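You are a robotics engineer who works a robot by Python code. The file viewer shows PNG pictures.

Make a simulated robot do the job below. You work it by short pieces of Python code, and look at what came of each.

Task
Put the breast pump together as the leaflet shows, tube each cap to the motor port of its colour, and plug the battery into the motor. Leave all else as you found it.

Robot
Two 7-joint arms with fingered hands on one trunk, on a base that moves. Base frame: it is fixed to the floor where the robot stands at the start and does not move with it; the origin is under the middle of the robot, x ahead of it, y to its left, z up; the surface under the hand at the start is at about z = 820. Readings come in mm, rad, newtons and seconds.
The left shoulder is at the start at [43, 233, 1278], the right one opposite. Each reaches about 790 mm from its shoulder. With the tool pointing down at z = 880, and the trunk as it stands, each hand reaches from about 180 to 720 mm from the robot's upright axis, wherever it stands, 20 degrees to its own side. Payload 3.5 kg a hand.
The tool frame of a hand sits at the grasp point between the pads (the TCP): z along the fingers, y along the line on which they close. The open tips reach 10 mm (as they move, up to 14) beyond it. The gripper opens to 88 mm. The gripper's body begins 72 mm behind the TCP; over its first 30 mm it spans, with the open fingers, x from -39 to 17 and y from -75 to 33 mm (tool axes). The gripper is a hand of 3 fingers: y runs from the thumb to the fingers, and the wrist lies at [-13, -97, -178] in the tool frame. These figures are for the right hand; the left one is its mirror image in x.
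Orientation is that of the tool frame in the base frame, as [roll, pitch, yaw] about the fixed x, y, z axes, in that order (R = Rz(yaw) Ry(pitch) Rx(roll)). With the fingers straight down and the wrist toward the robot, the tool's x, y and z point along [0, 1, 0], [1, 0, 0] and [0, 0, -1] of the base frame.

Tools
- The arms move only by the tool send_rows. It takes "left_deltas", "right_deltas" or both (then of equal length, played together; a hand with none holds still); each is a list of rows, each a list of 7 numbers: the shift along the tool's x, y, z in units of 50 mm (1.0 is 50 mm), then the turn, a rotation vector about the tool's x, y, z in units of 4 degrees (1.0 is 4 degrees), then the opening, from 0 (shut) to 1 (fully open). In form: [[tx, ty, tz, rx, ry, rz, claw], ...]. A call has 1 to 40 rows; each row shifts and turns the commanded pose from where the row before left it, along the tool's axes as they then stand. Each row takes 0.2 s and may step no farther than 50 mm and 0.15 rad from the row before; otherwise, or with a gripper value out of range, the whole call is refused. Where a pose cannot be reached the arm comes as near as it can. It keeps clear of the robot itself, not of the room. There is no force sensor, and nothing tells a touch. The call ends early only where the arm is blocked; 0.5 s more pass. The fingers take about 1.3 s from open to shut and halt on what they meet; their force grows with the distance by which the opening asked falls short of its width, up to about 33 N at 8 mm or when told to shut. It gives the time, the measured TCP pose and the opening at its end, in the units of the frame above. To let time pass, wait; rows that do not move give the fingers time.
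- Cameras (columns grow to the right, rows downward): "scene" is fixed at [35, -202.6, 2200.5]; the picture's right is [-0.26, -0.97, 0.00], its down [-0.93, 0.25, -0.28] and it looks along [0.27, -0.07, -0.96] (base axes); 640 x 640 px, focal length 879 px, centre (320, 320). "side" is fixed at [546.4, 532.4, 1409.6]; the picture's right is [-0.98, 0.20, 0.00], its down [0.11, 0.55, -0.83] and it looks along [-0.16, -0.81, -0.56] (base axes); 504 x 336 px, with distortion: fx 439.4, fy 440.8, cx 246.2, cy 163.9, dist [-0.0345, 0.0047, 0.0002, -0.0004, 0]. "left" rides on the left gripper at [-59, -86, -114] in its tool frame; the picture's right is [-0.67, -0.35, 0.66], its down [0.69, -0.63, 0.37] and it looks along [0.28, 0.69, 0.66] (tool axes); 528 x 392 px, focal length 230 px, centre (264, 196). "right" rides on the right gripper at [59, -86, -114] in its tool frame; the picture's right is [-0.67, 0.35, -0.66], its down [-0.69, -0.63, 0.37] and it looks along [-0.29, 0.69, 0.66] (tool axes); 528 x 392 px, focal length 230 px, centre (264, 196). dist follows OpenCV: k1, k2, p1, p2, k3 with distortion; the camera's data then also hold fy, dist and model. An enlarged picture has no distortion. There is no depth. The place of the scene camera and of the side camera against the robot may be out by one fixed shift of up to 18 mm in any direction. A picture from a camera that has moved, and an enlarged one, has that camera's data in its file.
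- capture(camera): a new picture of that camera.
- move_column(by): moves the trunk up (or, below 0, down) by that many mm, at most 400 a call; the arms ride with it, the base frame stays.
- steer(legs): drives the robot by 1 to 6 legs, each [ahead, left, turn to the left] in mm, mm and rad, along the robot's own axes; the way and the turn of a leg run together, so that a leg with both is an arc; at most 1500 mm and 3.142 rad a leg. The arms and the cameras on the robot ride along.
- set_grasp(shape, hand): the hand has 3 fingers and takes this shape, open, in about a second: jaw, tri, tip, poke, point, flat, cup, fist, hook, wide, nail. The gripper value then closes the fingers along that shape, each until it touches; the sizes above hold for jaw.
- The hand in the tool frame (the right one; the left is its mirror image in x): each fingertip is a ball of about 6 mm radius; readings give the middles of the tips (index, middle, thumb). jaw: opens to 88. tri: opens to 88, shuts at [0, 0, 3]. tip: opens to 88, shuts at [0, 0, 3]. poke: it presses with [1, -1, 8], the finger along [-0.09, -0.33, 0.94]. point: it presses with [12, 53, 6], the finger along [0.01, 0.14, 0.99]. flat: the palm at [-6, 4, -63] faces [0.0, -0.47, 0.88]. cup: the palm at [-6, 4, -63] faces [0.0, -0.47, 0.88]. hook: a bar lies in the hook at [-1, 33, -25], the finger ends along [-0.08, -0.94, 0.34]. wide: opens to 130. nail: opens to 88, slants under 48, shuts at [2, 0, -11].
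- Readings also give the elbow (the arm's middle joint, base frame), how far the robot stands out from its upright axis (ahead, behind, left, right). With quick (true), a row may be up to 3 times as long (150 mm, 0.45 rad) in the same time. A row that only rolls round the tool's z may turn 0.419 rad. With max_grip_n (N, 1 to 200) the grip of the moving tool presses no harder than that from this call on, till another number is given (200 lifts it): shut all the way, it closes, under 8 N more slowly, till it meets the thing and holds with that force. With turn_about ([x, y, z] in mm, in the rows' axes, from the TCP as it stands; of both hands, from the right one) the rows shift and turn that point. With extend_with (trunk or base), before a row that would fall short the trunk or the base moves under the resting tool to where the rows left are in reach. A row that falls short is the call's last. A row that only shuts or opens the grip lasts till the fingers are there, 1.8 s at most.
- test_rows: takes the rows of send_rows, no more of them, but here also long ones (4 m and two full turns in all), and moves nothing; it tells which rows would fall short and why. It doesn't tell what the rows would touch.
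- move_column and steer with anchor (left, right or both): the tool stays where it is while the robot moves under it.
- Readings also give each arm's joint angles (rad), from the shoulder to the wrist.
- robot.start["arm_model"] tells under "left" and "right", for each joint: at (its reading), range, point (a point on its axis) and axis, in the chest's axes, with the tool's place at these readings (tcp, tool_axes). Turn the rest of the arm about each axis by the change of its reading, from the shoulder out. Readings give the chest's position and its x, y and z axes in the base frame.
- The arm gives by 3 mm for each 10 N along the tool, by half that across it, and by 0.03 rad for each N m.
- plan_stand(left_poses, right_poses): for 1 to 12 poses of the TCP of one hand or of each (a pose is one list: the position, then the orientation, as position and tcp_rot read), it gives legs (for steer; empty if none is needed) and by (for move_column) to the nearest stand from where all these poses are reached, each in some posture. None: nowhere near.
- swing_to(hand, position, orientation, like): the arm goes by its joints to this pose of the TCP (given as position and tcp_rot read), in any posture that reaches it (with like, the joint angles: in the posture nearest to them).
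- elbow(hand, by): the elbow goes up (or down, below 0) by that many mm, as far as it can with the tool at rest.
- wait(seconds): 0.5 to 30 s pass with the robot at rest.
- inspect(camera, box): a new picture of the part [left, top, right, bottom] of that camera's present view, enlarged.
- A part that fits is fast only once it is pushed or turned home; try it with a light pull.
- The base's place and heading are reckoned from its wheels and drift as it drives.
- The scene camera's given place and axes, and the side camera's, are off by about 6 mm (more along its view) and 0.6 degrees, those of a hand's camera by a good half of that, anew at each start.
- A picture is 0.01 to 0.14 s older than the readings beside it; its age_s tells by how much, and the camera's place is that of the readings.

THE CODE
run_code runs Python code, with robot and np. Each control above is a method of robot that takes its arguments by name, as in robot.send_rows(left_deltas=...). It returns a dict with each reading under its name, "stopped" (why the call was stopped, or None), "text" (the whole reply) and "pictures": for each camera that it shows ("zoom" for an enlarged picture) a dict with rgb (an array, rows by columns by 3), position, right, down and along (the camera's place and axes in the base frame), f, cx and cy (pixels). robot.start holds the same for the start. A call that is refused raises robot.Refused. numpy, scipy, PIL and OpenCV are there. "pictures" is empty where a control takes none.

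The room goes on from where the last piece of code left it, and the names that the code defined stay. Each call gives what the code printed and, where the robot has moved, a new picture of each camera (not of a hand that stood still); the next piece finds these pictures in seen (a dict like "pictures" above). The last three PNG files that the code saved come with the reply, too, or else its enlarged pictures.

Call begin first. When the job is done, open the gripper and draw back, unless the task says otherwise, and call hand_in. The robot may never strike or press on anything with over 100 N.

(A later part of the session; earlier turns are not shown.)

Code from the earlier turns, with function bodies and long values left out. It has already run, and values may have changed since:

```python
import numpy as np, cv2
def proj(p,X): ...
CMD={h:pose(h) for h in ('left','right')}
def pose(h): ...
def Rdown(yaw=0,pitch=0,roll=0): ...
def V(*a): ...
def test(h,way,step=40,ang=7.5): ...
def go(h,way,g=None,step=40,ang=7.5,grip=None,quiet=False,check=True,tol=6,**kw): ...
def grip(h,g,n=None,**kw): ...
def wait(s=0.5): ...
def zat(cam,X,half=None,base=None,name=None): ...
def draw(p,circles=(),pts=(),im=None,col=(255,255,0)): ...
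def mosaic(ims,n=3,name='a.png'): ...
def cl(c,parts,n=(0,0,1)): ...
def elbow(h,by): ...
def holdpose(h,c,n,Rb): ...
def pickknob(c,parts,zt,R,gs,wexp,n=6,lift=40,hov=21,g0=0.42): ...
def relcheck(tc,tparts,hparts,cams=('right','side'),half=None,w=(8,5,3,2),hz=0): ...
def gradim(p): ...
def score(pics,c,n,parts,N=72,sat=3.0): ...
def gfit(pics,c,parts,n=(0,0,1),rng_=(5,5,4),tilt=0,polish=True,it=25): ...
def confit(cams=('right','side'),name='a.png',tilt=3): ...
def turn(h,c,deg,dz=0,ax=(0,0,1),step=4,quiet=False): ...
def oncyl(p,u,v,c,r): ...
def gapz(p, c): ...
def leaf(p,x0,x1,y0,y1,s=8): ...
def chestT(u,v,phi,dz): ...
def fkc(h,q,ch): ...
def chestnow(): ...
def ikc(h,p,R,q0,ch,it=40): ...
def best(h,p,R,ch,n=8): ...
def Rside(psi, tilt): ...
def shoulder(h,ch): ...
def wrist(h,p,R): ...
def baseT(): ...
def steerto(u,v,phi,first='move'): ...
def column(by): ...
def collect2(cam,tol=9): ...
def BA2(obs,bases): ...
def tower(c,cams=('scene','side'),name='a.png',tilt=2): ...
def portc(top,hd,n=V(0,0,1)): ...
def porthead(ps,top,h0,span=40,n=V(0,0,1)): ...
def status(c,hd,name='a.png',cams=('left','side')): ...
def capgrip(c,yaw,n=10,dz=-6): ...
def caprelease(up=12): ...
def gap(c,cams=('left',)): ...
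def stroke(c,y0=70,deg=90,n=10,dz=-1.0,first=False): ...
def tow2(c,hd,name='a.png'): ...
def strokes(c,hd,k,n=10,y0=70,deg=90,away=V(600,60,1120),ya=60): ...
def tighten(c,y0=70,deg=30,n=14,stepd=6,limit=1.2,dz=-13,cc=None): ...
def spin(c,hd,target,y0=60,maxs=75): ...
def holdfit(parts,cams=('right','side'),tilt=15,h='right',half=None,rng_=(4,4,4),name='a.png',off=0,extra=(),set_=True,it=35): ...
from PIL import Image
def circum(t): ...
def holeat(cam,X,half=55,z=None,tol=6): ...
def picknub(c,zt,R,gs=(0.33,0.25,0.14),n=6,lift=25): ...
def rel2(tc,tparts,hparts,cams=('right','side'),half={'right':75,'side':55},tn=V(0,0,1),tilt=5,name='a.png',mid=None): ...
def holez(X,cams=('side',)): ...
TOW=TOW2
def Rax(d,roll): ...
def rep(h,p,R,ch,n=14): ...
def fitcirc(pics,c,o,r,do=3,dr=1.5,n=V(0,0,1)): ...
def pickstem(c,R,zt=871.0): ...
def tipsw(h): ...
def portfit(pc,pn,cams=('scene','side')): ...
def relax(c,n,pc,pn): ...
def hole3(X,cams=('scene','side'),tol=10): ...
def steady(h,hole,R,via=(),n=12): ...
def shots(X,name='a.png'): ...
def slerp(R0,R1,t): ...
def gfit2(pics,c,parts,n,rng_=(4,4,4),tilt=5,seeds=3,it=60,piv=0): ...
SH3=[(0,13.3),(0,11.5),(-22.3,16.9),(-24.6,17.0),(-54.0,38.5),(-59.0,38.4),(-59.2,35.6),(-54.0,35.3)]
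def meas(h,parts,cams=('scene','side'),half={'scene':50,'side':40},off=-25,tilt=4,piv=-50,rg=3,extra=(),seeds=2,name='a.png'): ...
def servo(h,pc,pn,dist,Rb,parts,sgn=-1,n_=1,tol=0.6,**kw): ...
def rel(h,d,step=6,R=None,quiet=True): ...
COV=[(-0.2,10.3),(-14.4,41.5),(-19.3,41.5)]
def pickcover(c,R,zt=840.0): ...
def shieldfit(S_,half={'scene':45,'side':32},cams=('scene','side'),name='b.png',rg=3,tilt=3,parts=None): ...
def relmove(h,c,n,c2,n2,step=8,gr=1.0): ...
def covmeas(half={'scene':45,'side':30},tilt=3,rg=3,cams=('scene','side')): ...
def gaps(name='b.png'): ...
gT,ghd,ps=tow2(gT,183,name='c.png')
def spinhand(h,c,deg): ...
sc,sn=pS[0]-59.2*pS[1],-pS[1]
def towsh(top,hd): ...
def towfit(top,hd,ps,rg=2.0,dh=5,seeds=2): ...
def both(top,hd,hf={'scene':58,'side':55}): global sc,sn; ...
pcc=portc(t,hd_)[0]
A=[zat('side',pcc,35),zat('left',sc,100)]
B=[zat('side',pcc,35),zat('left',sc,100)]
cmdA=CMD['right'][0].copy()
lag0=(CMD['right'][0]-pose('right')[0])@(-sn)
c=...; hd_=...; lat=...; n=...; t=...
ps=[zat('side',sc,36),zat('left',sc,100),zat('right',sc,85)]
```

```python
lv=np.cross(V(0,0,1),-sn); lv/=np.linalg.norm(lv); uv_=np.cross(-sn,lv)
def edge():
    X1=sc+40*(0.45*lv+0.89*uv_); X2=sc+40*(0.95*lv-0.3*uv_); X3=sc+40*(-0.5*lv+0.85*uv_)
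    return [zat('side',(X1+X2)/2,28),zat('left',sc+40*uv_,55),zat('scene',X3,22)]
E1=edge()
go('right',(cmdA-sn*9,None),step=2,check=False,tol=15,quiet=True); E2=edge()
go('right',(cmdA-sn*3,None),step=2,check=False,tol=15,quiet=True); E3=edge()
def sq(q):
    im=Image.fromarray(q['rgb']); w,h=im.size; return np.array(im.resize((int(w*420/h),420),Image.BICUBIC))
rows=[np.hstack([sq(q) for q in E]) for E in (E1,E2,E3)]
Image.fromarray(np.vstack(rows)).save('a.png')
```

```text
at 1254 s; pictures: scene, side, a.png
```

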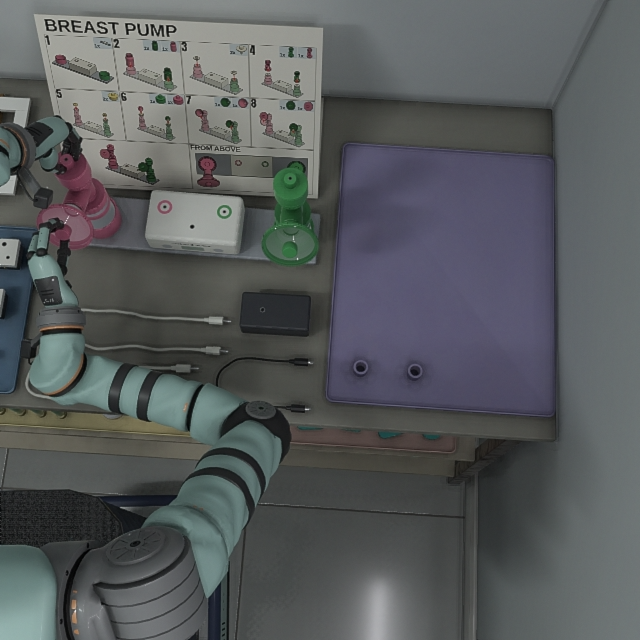

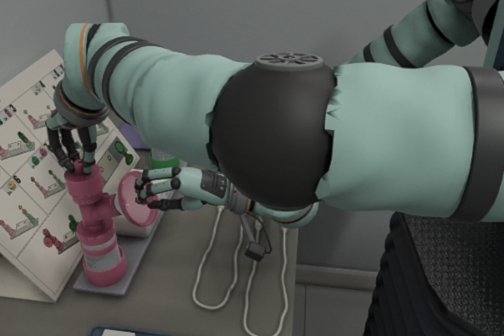

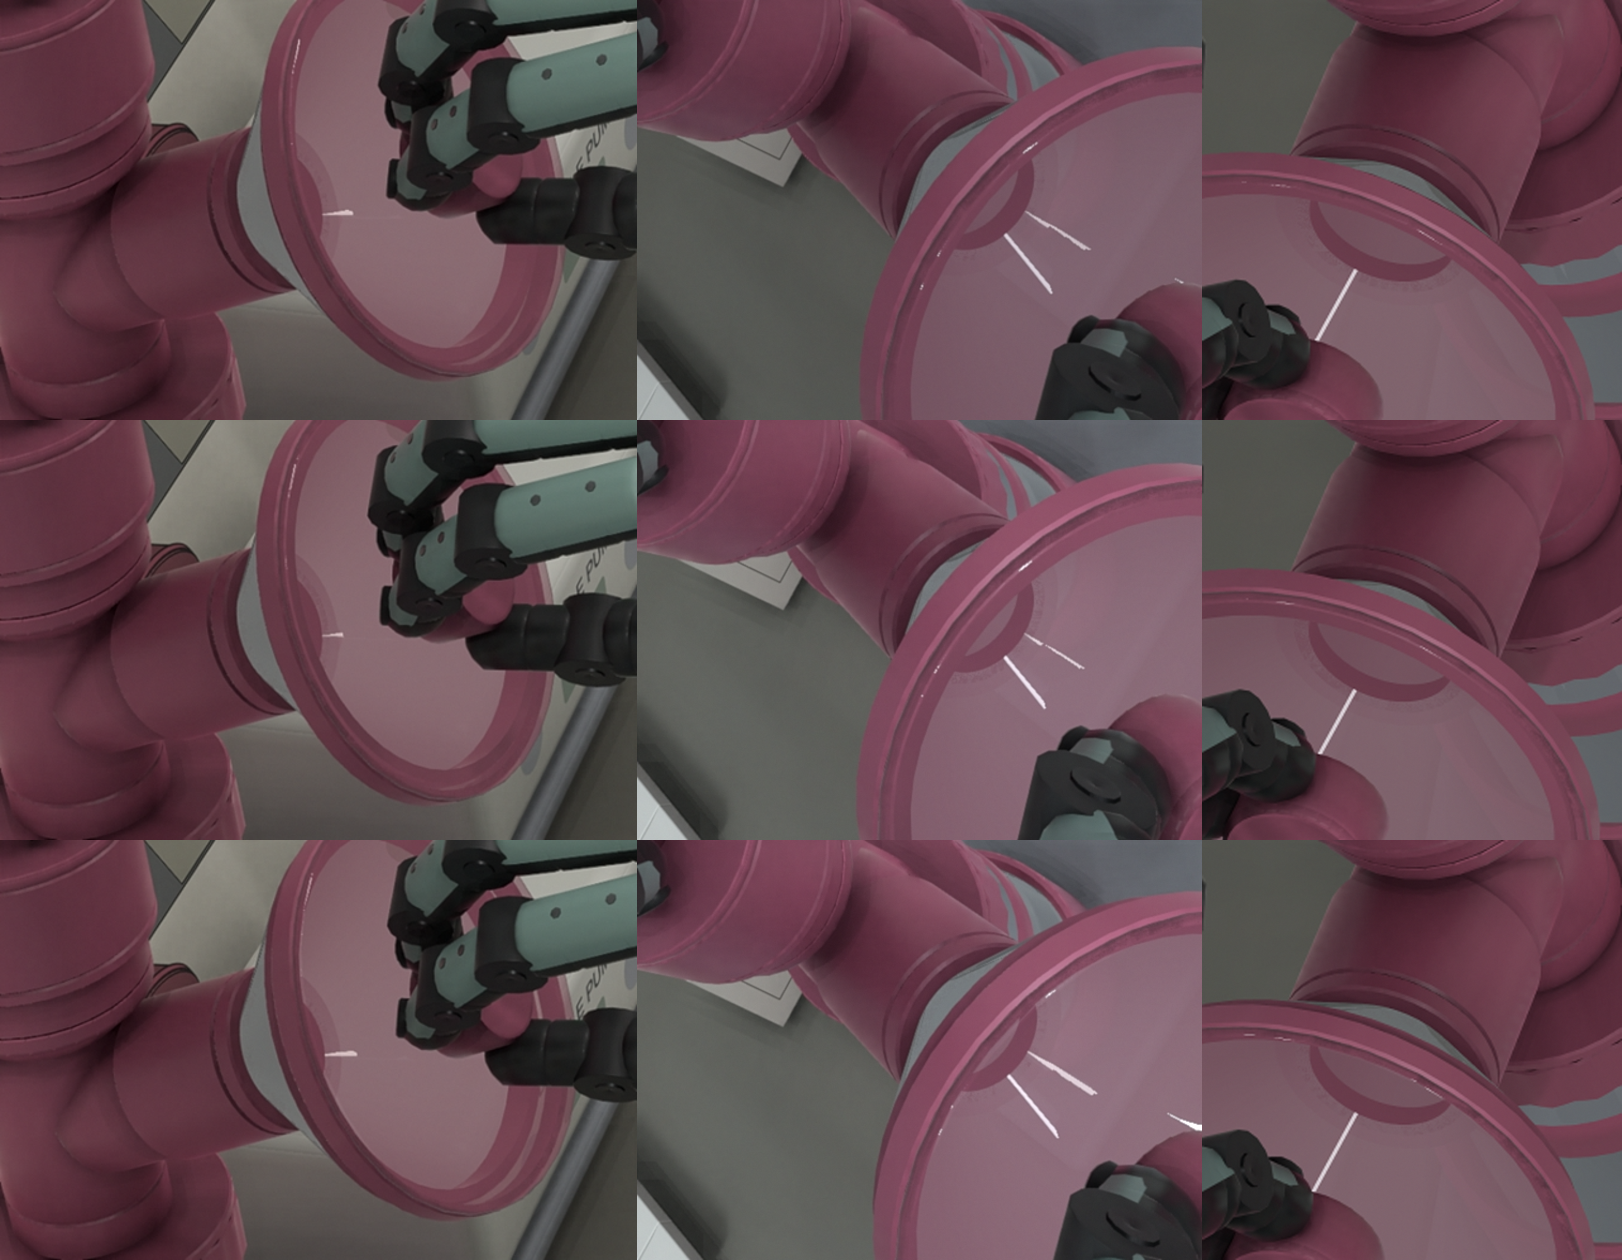

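```python
import cv2
X0=(sc+pcc)/2
def snap(): return zat('scene',X0,40)
def track(p0,p1,X,w=45):
    u,v=proj(p0,X).ravel()[:2].round().astype(int); g0=cv2.GaussianBlur(p0['rgb'],(0,0),1).astype(np.float32); g1=cv2.GaussianBlur(p1['rgb'],(0,0),1).astype(np.float32)
    T=g0[v-w:v+w,u-w:u+w]; m=45; y0,x0=max(v-w-m,0),max(u-w-m,0); I=g1[y0:v+w+m,x0:u+w+m]; r=cv2.matchTemplate(I,T,cv2.TM_CCOEFF_NORMED); y,x=np.unravel_index(r.argmax(),r.shape)
    d=np.array([x+x0-(u-w),y+y0-(v-w)],float)
    J=np.array([proj(p0,X+e).ravel()[:2]-proj(p0,X).ravel()[:2] for e in (sn,lv)]).T
    return np.linalg.solve(J,d).round(1),round(float(r.max()),2)
t,hd_,c,n,ax,lat=both(t-V(0,0,t[2]-1019.0),hd_)
relmove('right',c,n,sc+sn*(19.3+ax),sn,gr=0.0)
cmdB=CMD['right'][0].copy(); print('axial at cmdB',ax)
for adv in (2,4,6,8): go('right',(cmdB-sn*adv,None),step=1,check=False,tol=15,quiet=True)
wait(1.0)
p0=snap(); Xt=portc(t,hd_)[0]-sn*14+uv_*14; Xc=sc+sn*16-lv*6
for adv in (6,5,4,3,2,1,0):
    go('right',(cmdB-sn*adv,None),step=1,check=False,tol=15,quiet=True); p1=snap()
    a,b=track(p0,p1,Xt,60),track(p0,p1,Xc,50); print(adv,'tower',a,'cover',b,'gap',(b[0]-a[0]).round(1))
mosaic([draw(p0,[],pts=[Xt,Xc]),draw(p1,[])],3,'a.png')
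```

```text
tower [ 639.75  209.11 1018.9 ] hd 177.3 [714, 714] [np.float64(177.3), np.float64(177.3)]
  scores [251, 251] spread [0. 0.]
in hand [-5.17  1.93 -1.6 ] [-0.   -0.02 -1.  ]
  axial -1.3  left 0.1 up -0.7 | angle left 1.0 up 1.2
axial at cmdB -1.3378935529540101
6 tower (array([ 0.3, -0.1]), 1.0) cover (array([ 0.3, -0.1]), 1.0) gap [0. 0.]
5 tower (array([ 0.5, -0.5]), 0.99) cover (array([ 0.6, -0.9]), 1.0) gap [ 0.1 -0.4]
4 tower (array([ 0.5, -0.3]), 0.99) cover (array([ 0.6, -1.1]), 0.99) gap [ 0.1 -0.8]
3 tower (array([ 1. , -0.7]), 1.0) cover (array([ 1. , -0.5]), 1.0) gap [0.  0.2]
2 tower (array([ 1.9, -0.7]), 0.99) cover (array([ 2. , -0.8]), 1.0) gap [ 0.1 -0.1]
1 tower (array([ 2.2, -0.6]), 0.98) cover (array([ 2.8, -0.7]), 0.99) gap [ 0.6 -0.1]
0 tower (array([ 2.2, -0.5]), 0.96) cover (array([ 4.2, -0.2]), 0.98) gap [2.  0.3]
at 1262 s; pictures: scene, side, a.png
```

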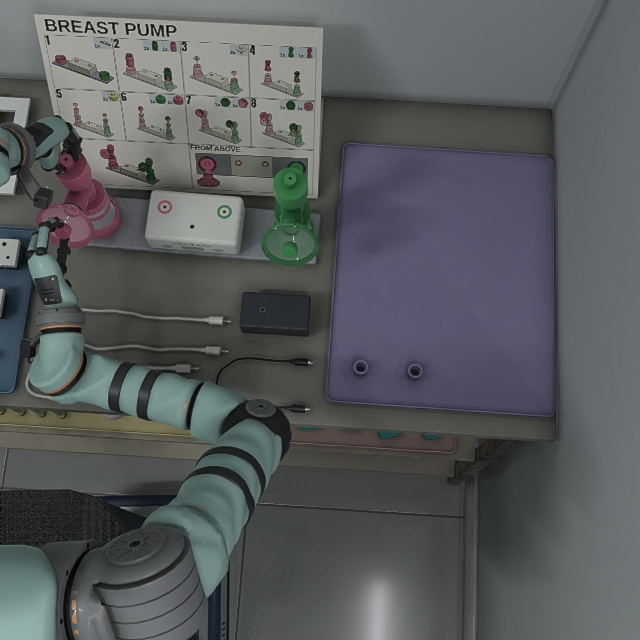

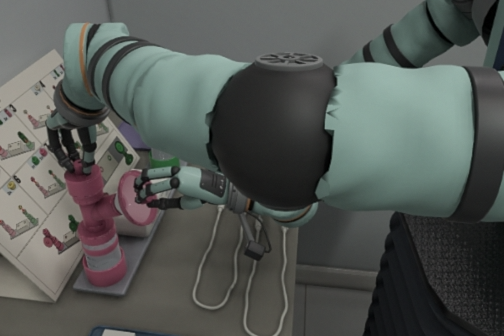

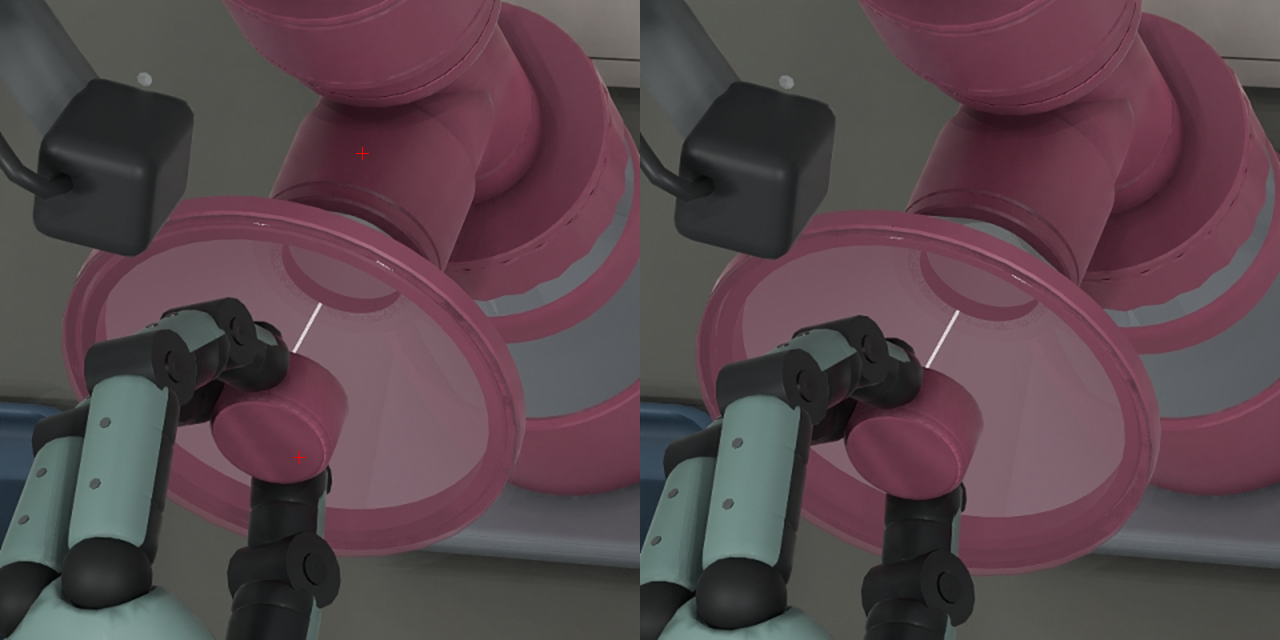

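```python
rel('right',sn*18,step=3); wait(0.5)
t,hd_,c,n,ax,lat=both(t-V(0,0,t[2]-1019.0),hd_)
relmove('right',c,n,sc+sn*(19.3+8),sn,gr=0.8)
t,hd_,c,n,ax,lat=both(t-V(0,0,t[2]-1019.0),hd_)
for i in range(3):
    rel('right',-lat*0.8-sn*(ax-2.5))
    t,hd_,c,n,ax,lat=both(t-V(0,0,t[2]-1019.0),hd_)
    if np.linalg.norm(lat)<0.6: break
```

```text
tower [ 639.43  210.   1019.07] hd 175.6 [789, 788] [np.float64(175.6), np.float64(175.6)]
  scores [263, 259] spread [0.  0.7]
in hand [-5.94  2.84 -3.78] [-0.01 -0.   -1.  ]
  axial 16.6  left -3.8 up 0.9 | angle left 2.0 up -0.2
tower [ 639.33  210.03 1019.57] hd 176.3 [760, 750] [np.float64(176.3), np.float64(176.0)]
  scores [260, 260] spread [0. 0.]
in hand [-6.56  1.73 -2.28] [-0.01 -0.03 -1.  ]
  axial 6.6  left 1.6 up 0.1 | angle left 0.9 up 1.8
tower [ 640.23  209.36 1018.73] hd 175.5 [741, 740] [np.float64(175.5), np.float64(175.5)]
  scores [253, 252] spread [0. 1.]
in hand [-5.8   1.79 -3.04] [ 0.01 -0.03 -1.  ]
  axial 5.1  left 0.1 up 0.4 | angle left 0.7 up 2.0
at 1265 s; pictures: scene, right, side, a.png
```

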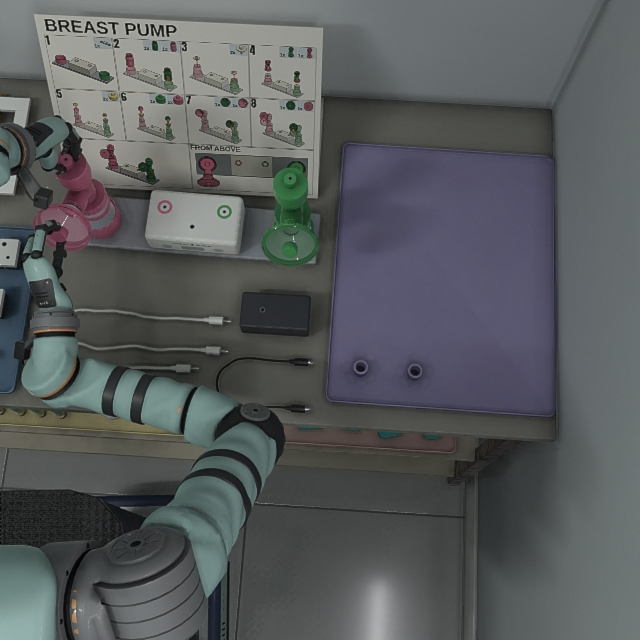

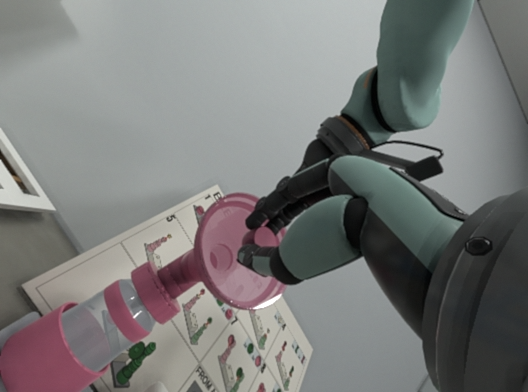

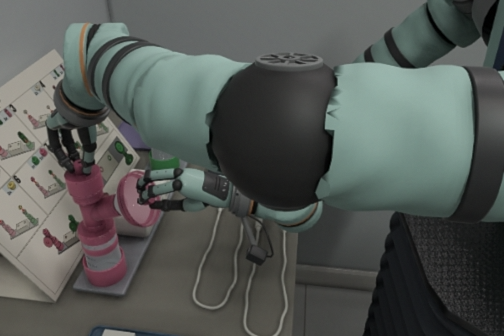

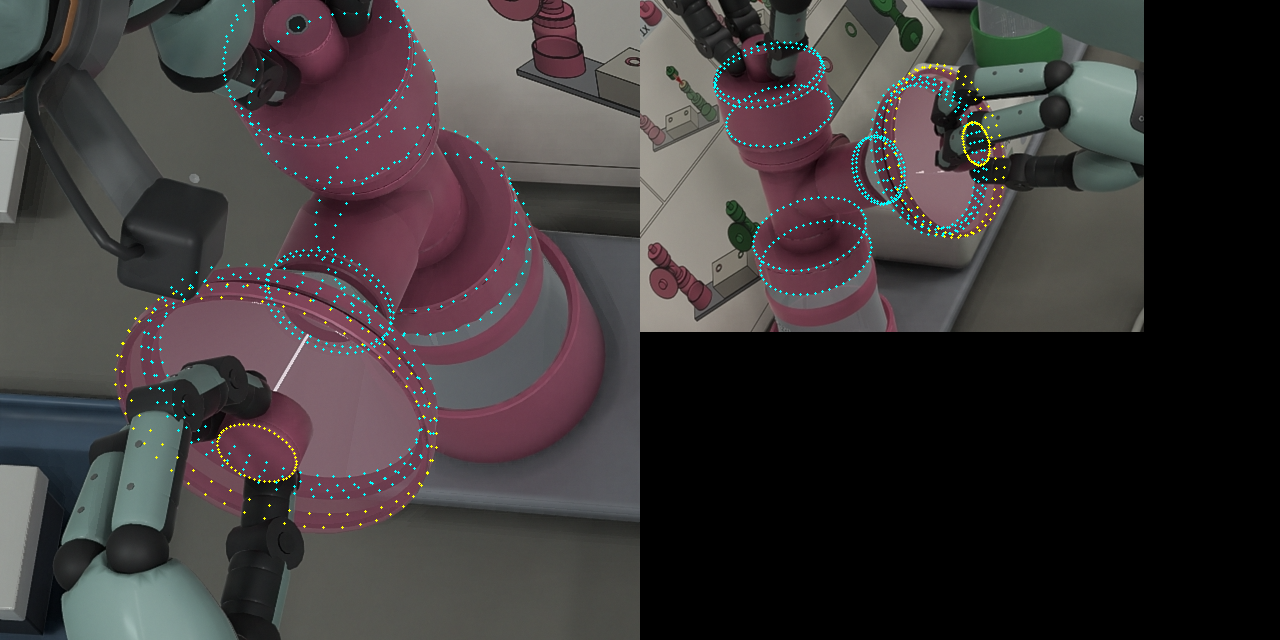

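```python
relmove('right',c,n,sc+sn*(19.3+1.5),sn,gr=0.5)
t,hd_,c,n,ax,lat=both(t-V(0,0,t[2]-1019.0),hd_)
if np.linalg.norm(lat)>0.6: rel('right',-0.7*lat)
cmdB=CMD['right'][0].copy(); p0=snap(); Xt=portc(t,hd_)[0]-sn*14+uv_*14; Xc=sc+sn*(16+ax)-lv*6
def step_(adv):
    go('right',(cmdB-sn*adv,None),step=1,check=False,tol=15,quiet=True); p1=snap()
    a,b=track(p0,p1,Xt,60),track(p0,p1,Xc,50); print(adv,'tower',a[0],'cover',b[0],'gap',(b[0]-a[0]).round(1),'stretch %.1f'%(-b[0][0]-adv)); return a[0],b[0]
for adv in (2,3,4,5,6,8,10,12): a,b=step_(adv)
g0=(b-a)[0]
for adv in (10,8,7,6,5):
    a,b=step_(adv)
    if (b-a)[0]-g0>0.6 or -b[0]-adv>0.8: break
```

```text
tower [ 639.27  210.33 1019.74] hd 176.5 [748, 740] [np.float64(176.5), np.float64(176.5)]
  scores [251, 251] spread [0. 0.]
in hand [-5.35  1.03 -3.17] [-0.01 -0.04 -1.  ]
  axial -0.2  left 0.2 up -0.4 | angle left 0.1 up 1.3
2 tower [ 0. -0.] cover [-2.4  0.2] gap [-2.4  0.2] stretch 0.4
3 tower [ 0. -0.] cover [-3.9  0.7] gap [-3.9  0.7] stretch 0.9
4 tower [ 0. -0.] cover [-4.5  0.1] gap [-4.5  0.1] stretch 0.5
5 tower [-0.3  0.1] cover [-5.3  0.6] gap [-5.   0.5] stretch 0.3
6 tower [-0.8  0.1] cover [-5.9 -0.2] gap [-5.1 -0.3] stretch -0.1
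8 tower [-1.3  0.6] cover [-6.5  0.9] gap [-5.2  0.3] stretch -1.5
10 tower [-1.3  0.8] cover [-6.8  1.2] gap [-5.5  0.4] stretch -3.2
12 tower [-1.9  0.8] cover [-7.3  1.2] gap [-5.4  0.4] stretch -4.7
10 tower [-1.8  0.9] cover [-6.9  1.6] gap [-5.1  0.7] stretch -3.1
8 tower [-1.9  0.8] cover [-7.   1.3] gap [-5.1  0.5] stretch -1.0
7 tower [-1.6  0.7] cover [-6.8  0.7] gap [-5.2  0. ] stretch -0.2
6 tower [-1.6  0.5] cover [-6.8  0.9] gap [-5.2  0.4] stretch 0.8
5 tower [-1.4  0.4] cover [-6.6  0.6] gap [-5.2  0.2] stretch 1.6
at 1273 s; pictures: scene, right, side, a.png
```

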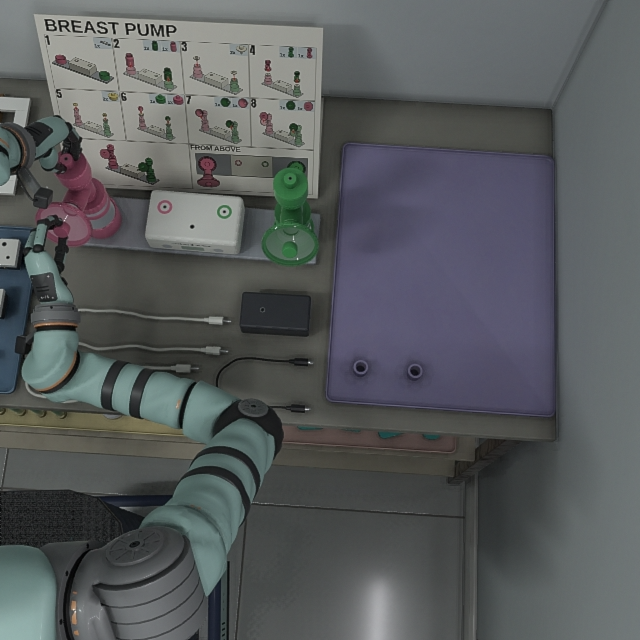

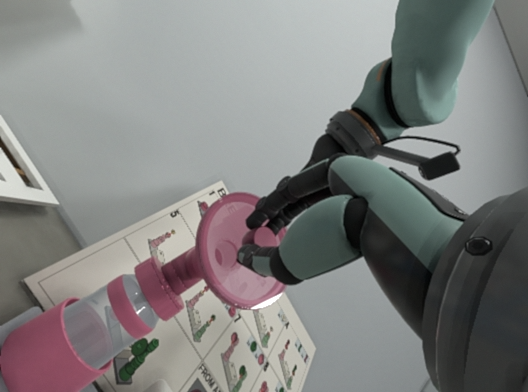

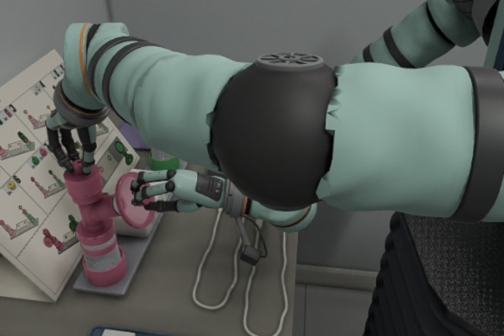

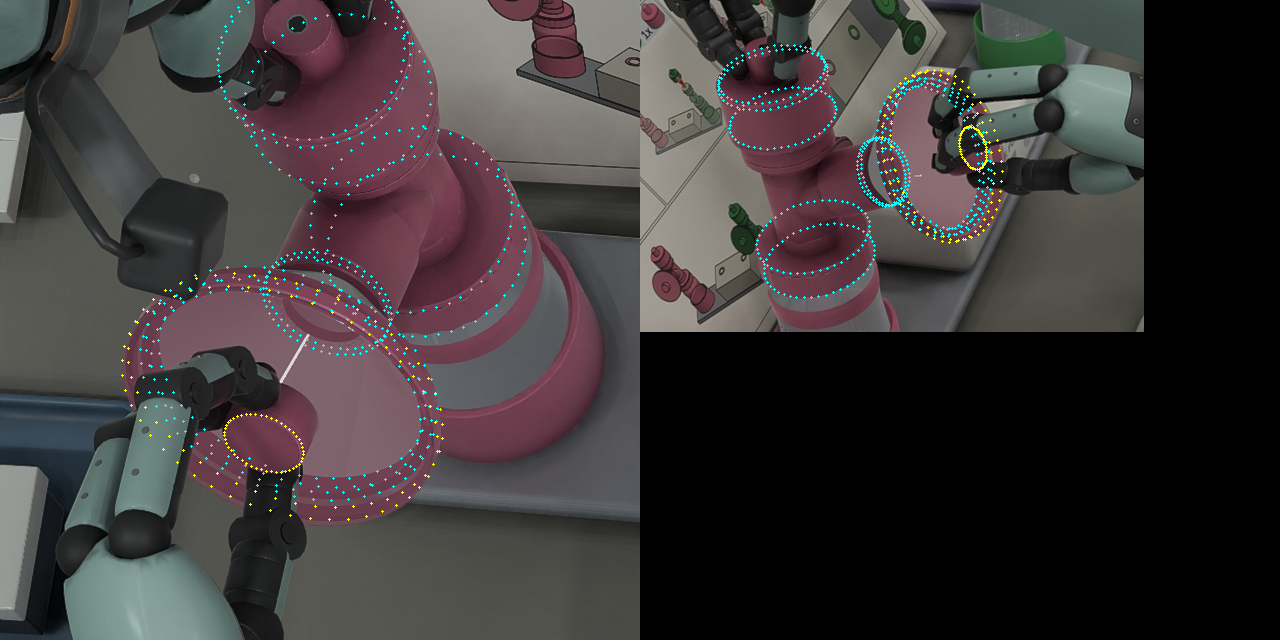

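```python
a,b=step_(4.0)
ok=(b-a)[0]-g0<0.7
if ok:
    for adv in (7,10,6.5): a,b=step_(adv)
print('caught',ok)
ps=[zat('side',sc,36),zat('left',sc,100),zat('right',sc,85)]; mosaic([draw(q,[]) for q in ps],3,'b.png')
```

```text
4.0 tower [-0.8  0.1] cover [-5.7 -0.4] gap [-4.9 -0.5] stretch 1.7
7 tower [-0.8  0.3] cover [-6.1  0.3] gap [-5.3  0. ] stretch -0.9
10 tower [-1.6  0.7] cover [-6.9  0.5] gap [-5.3 -0.2] stretch -3.1
6.5 tower [-1.7  0.3] cover [-7.2  0.2] gap [-5.5 -0.1] stretch 0.7
caught True
at 1276 s; pictures: scene, side, b.png
```

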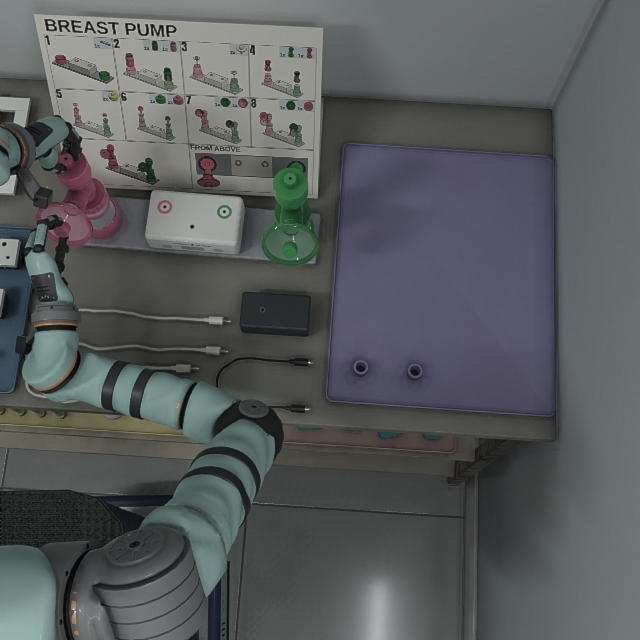

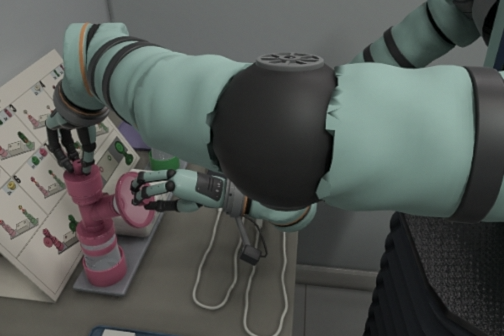

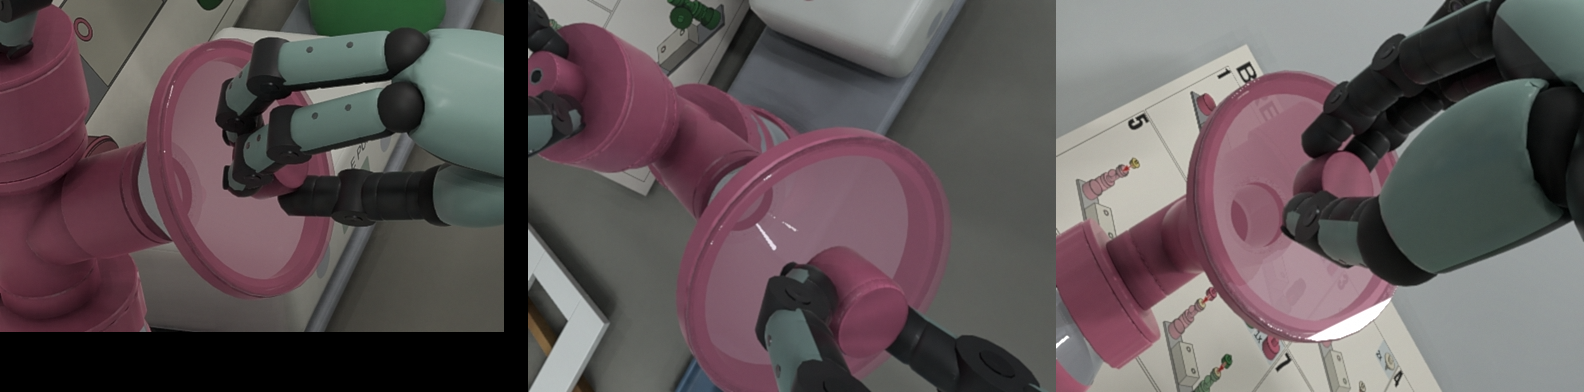

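```python
grip('left',0.25,quiet=True); grip('left',0.42)
go('left',(CMD['left'][0]+V(0,0,45),None),step=10)
for adv in (6,4,2,4,6): a,b=step_(adv)
grip('right',0.28,quiet=True); grip('right',0.5)
go('right',[(CMD['right'][0]+sn*20,None,6),(CMD['right'][0]+sn*50,None,15)])
go('left',[(V(540,330,1150),Rdown(-25)),(V(420,440,1100),Rdown(-10))],step=30)
```

```text
left [ 637.85  211.65 1047.1 ] err [-1.54 -0.44 -1.  ] rot [-0.11  0.04  0.17] w 36.3 elb [ 340.  453. 1266.]
left [ 637.12  211.6  1093.8 ] err [-2.27 -0.49  0.7 ] rot [-0.11  0.04  0.17] w 36.7 elb [ 340.  457. 1289.]
6 tower [-2.7  1. ] cover [-7.9  0.5] gap [-5.2 -0.5] stretch 1.9
4 tower [-0.7  0.8] cover [-6.2  1. ] gap [-5.5  0.2] stretch 2.2
2 tower [1.2 0.4] cover [-4.2  0.4] gap [-5.4  0. ] stretch 2.2
4 tower [0.3 0.1] cover [-5.3  0.2] gap [-5.6  0.1] stretch 1.3
6 tower [-1.1  0.2] cover [-6.6  0.6] gap [-5.5  0.4] stretch 0.6
right [ 547.83  219.38 1002.8 ] err [-1.44 -1.24  0.08] rot [-0.26 -0.08 -0.14] w 44.2 elb [ 267.  -80. 1037.]
right [ 504.01  222.88 1023.2 ] err [-0.21 -0.47 -1.05] rot [-0.26 -0.08 -0.14] w 43.9 elb [ 250.  -89. 1026.]
left [ 416.95  436.55 1101.8 ] err [-3.05 -3.45  1.8 ] rot [-0.39  0.1   0.4 ] w 36.7 elb [ 186.  711. 1343.]
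at 1290 s; pictures: scene, right, left, side, 3195_zoom.png, 3198_zoom.png, 3201_zoom.png
```

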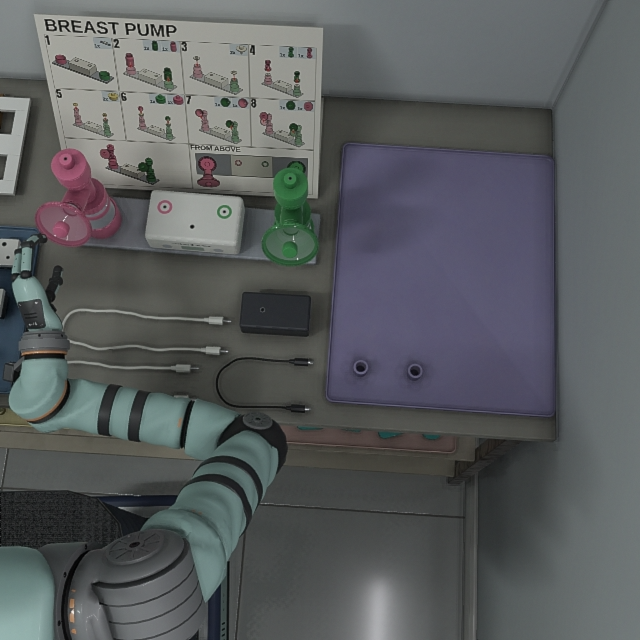

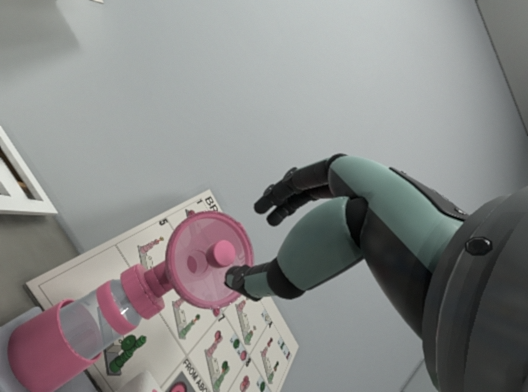

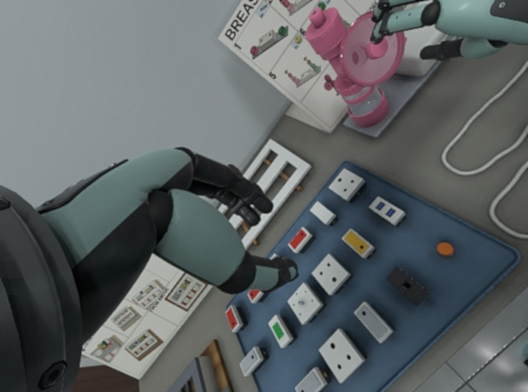

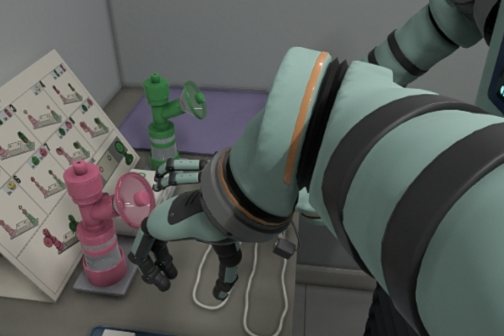

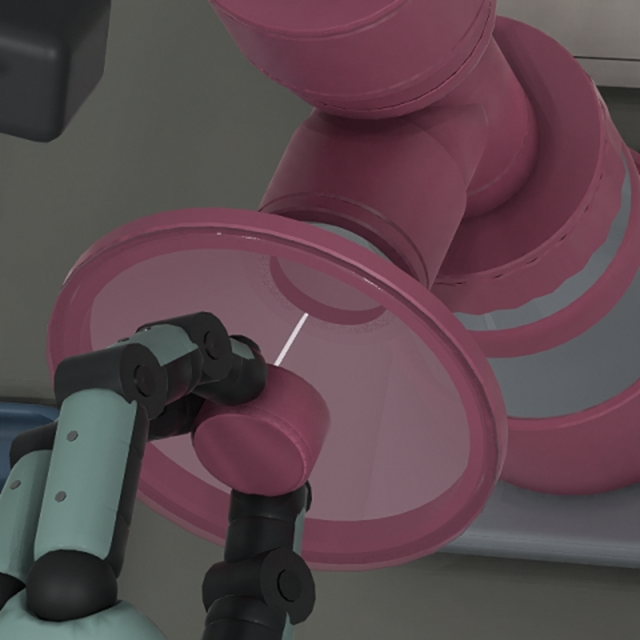

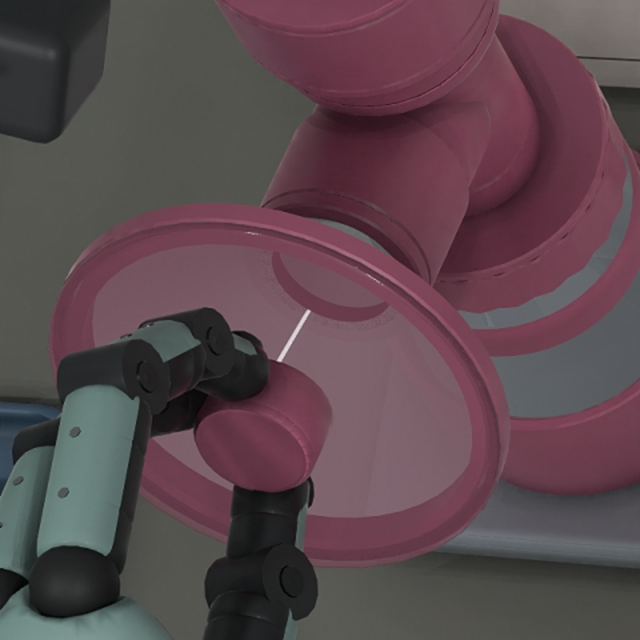

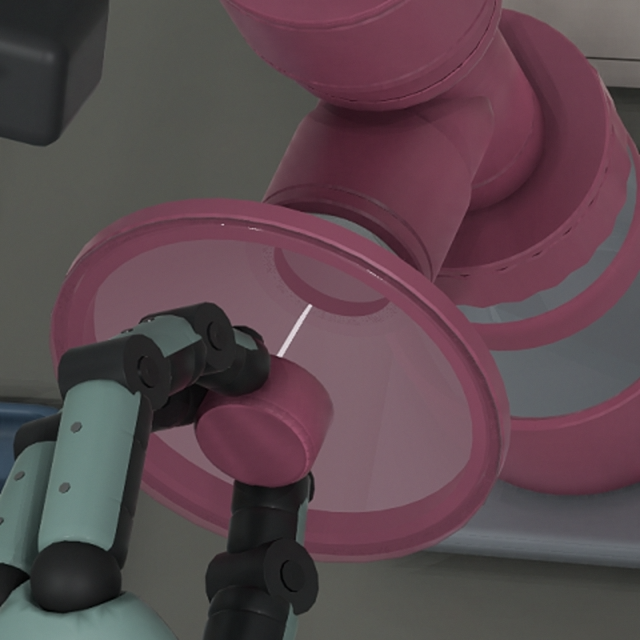

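```python
elbow('left',-200)
go('left',(V(330,560,1000),Rdown(10)),step=30)
wr=[(V(470,130,1030),slerp(pose('right')[1],Rdown(15),0.4)),(V(450,0,1020),Rdown(10)),(V(440,-200,1020),Rdown(0))]
print(test('right',wr)); go('right',wr,step=30)
def fullfit(top,hd,hf,name):
    m=portc(top,hd)[0]+V(-8,0,5); ps=[zat(k,m,hf[k]) for k in hf]
    t,h=towfit(top,hd,ps,rg=3,dh=6); S_=towsh(t,h); sc,sn=S_[0]-59.2*S_[1],-S_[1]
    f=gfit2(ps,sc+sn*15.5,COV,sn,rng_=(3,3,3),tilt=3,piv=-17,seeds=2,it=50); relax(f[0]-19.3*f[1],-f[1],sc,sn)
    mosaic([draw(q,cl(f[0],COV,f[1]),im=draw(q,cl(S_[0],SH3[2:4],S_[1])+cl(t,TOW[1:]),col=(0,255,255))) for q in ps],3,name)
    return t,h
pT,phd=fullfit(V(640.5,210,1019),176,{'scene':58,'side':58},'a.png')
gT,ghd=fullfit(gT,183,{'scene':58,'side':42},'b.png')
```

```text
left [ 418.35  436.2  1100.9 ] x [ 0.17  0.99 -0.01] y [ 0.99 -0.17 -0.  ] z [-0.   -0.01 -1.  ] w 36.7 J [ 0.75  0.93 -0.43  2.3   1.6  -2.06  1.53] el [ 195.  684. 1146.]
left [328.48 562.68 997.9 ] err [-1.52  2.68 -2.1 ] rot [ 0.2  -0.17 -0.29] w 36.7 elb [   7.  722. 1110.]
every row is in reach
right [ 436.22 -201.81 1019.  ] err [-3.78 -1.81 -1.  ] rot [ 0.06  0.15 -0.09] w 43.9 elb [  68. -312. 1185.]
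tower [ 640.48  210.67 1018.81] hd 175.8 [942, 942] [np.float64(175.8), np.float64(175.8)]
  scores [344, 343] spread [0. 0.]
  axial -4.1  left 0.5 up 0.1 | angle left 0.1 up -0.4
tower [ 631.99 -109.81 1018.33] hd 183.2 [884, 884] [np.float64(183.2), np.float64(183.2)]
  scores [301, 301] spread [0.  0.1]
  axial -2.9  left 0.0 up 0.6 | angle left 0.0 up 0.6
at 1297 s; pictures: scene, right, left, side, a.png, b.png
```

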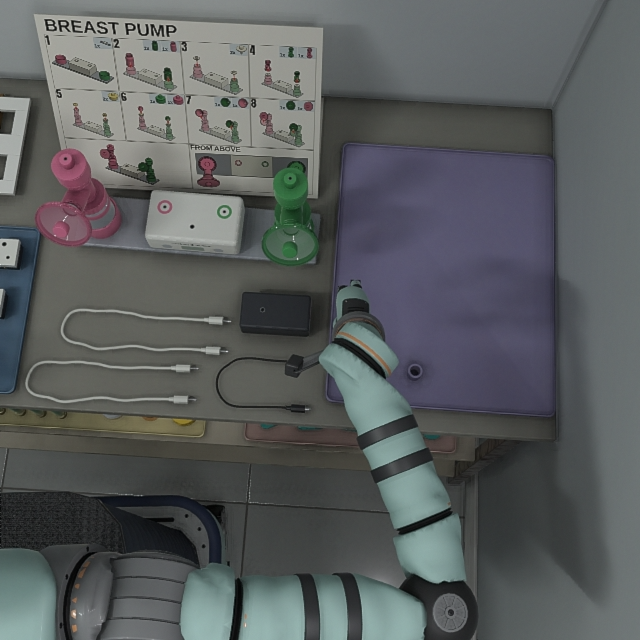

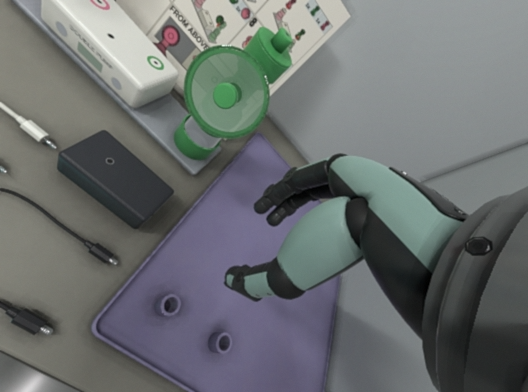

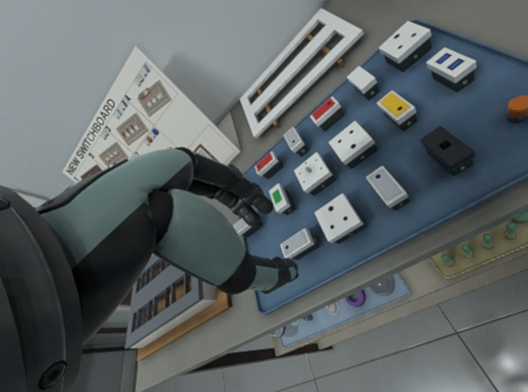

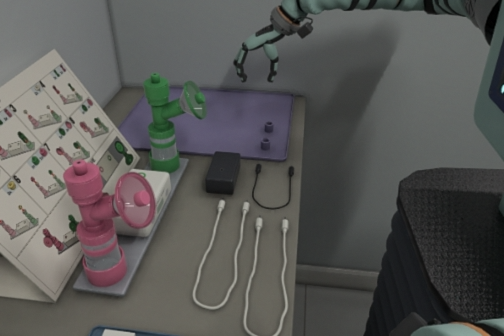

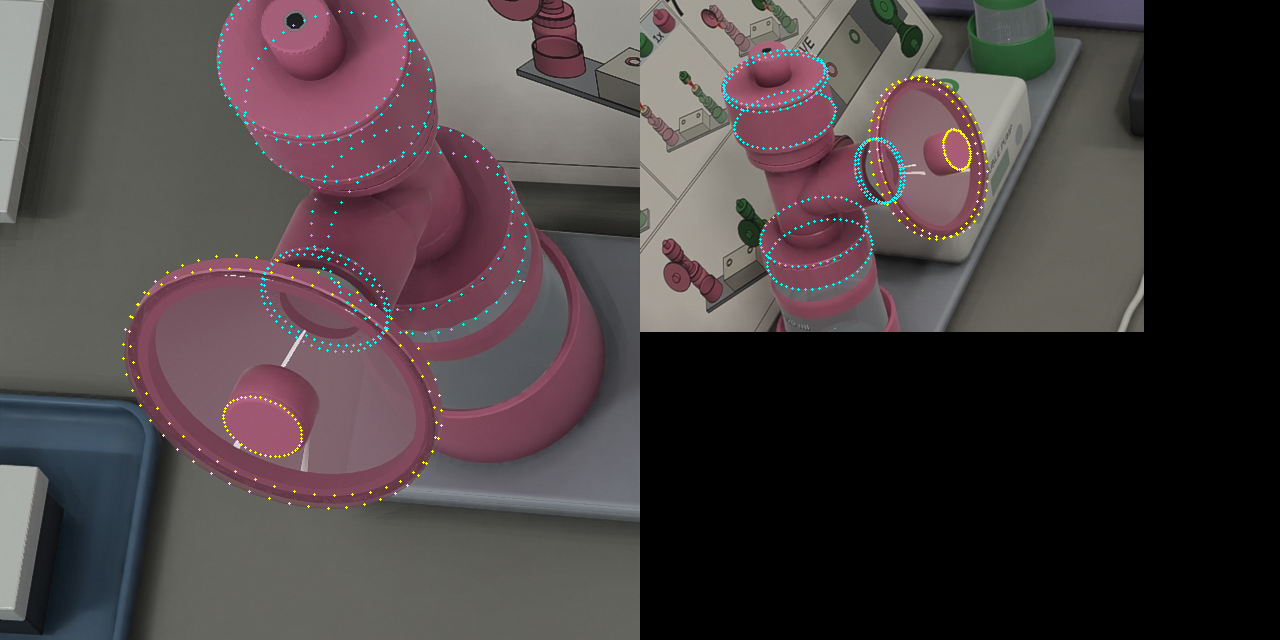

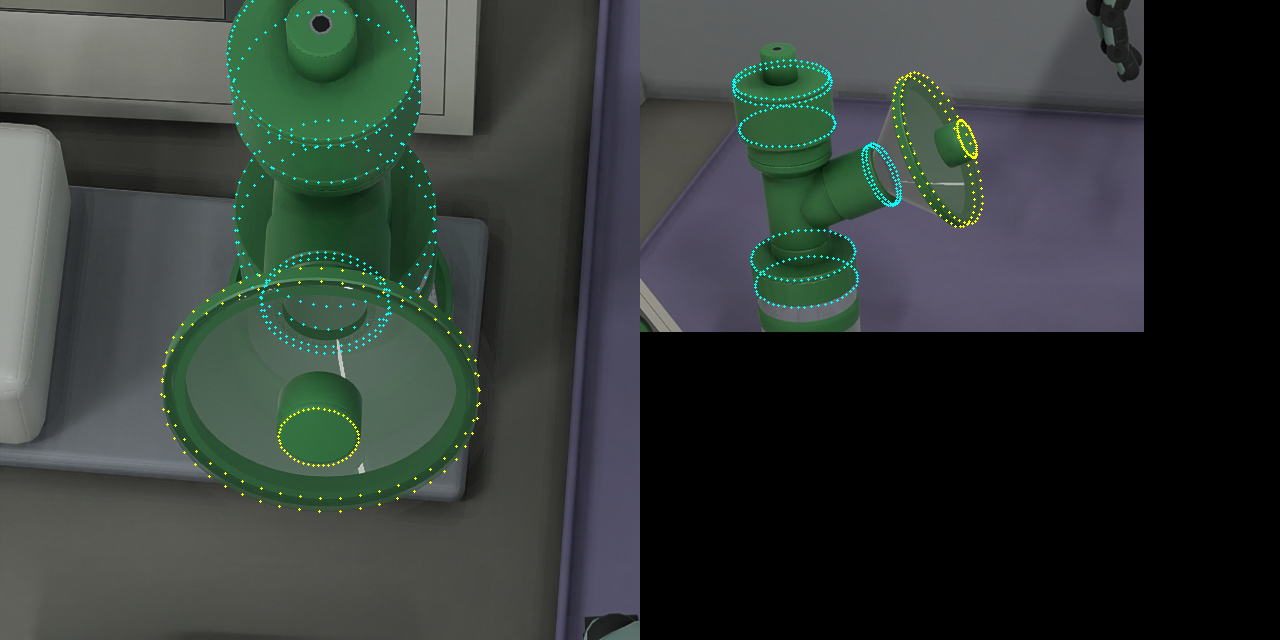

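```python
def depth(top,hd,name):
    h=hole3(top+V(0,0,35.2)); pc,pn=portc(top,hd); k=pc+pn*(37+15.5)
    ps=[zat('scene',k-pn*8,28),zat('side',k-pn*8,30 if top[1]>0 else 22)]
    f=gfit2(ps,k,[(-0.2,10.3)],pn,rng_=(3,3,3),tilt=0,seeds=2,it=30)
    f2=gfit2(ps,k,COV[:2],pn,rng_=(3,3,3),tilt=0,seeds=2,it=30)
    cb=gfit2([zat('scene',pc,25),zat('side',pc,22)],pc,[(0,16.9),(2.4,17.0)],pn,rng_=(2,2,2),tilt=0,seeds=2,it=30)
    print(name,'hole',h,'knob',f[0],'dist %.2f %.2f'%(np.linalg.norm(f[0]-h),np.linalg.norm(f2[0]-h)),'along',(f[0]-h)@pn,(f2[0]-h)@pn,'collar-knob',(f[0]-cb[0])@pn)
    return [draw(q,cl(f2[0],COV[:2],pn)) for q in ps]
ims=depth(pT,phd,'pink')+depth(gT,ghd,'green'); mosaic(ims,2,'a.png')
```

```text
scores [115, 115] spread [0. 0.]
  scores [210, 210] spread [0. 0.]
  scores [83, 83] spread [0. 0.]
pink hole [ 641.22  210.61 1053.76] knob [ 547.29  217.8  1007.69] dist 104.87 105.28 along 65.19234814563178 65.06483389317503 collar-knob 51.02893389945637
  scores [99, 99] spread [0. 0.]
  scores [187, 187] spread [0. 0.]
  scores [81, 81] spread [0.  0.1]
green hole [ 632.5  -109.78 1053.9 ] knob [ 538.34 -114.72 1007.16] dist 105.24 105.34 along 64.9798270717715 64.9727568536271 collar-knob 51.02072309736067
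at 1297 s; pictures: a.png
```

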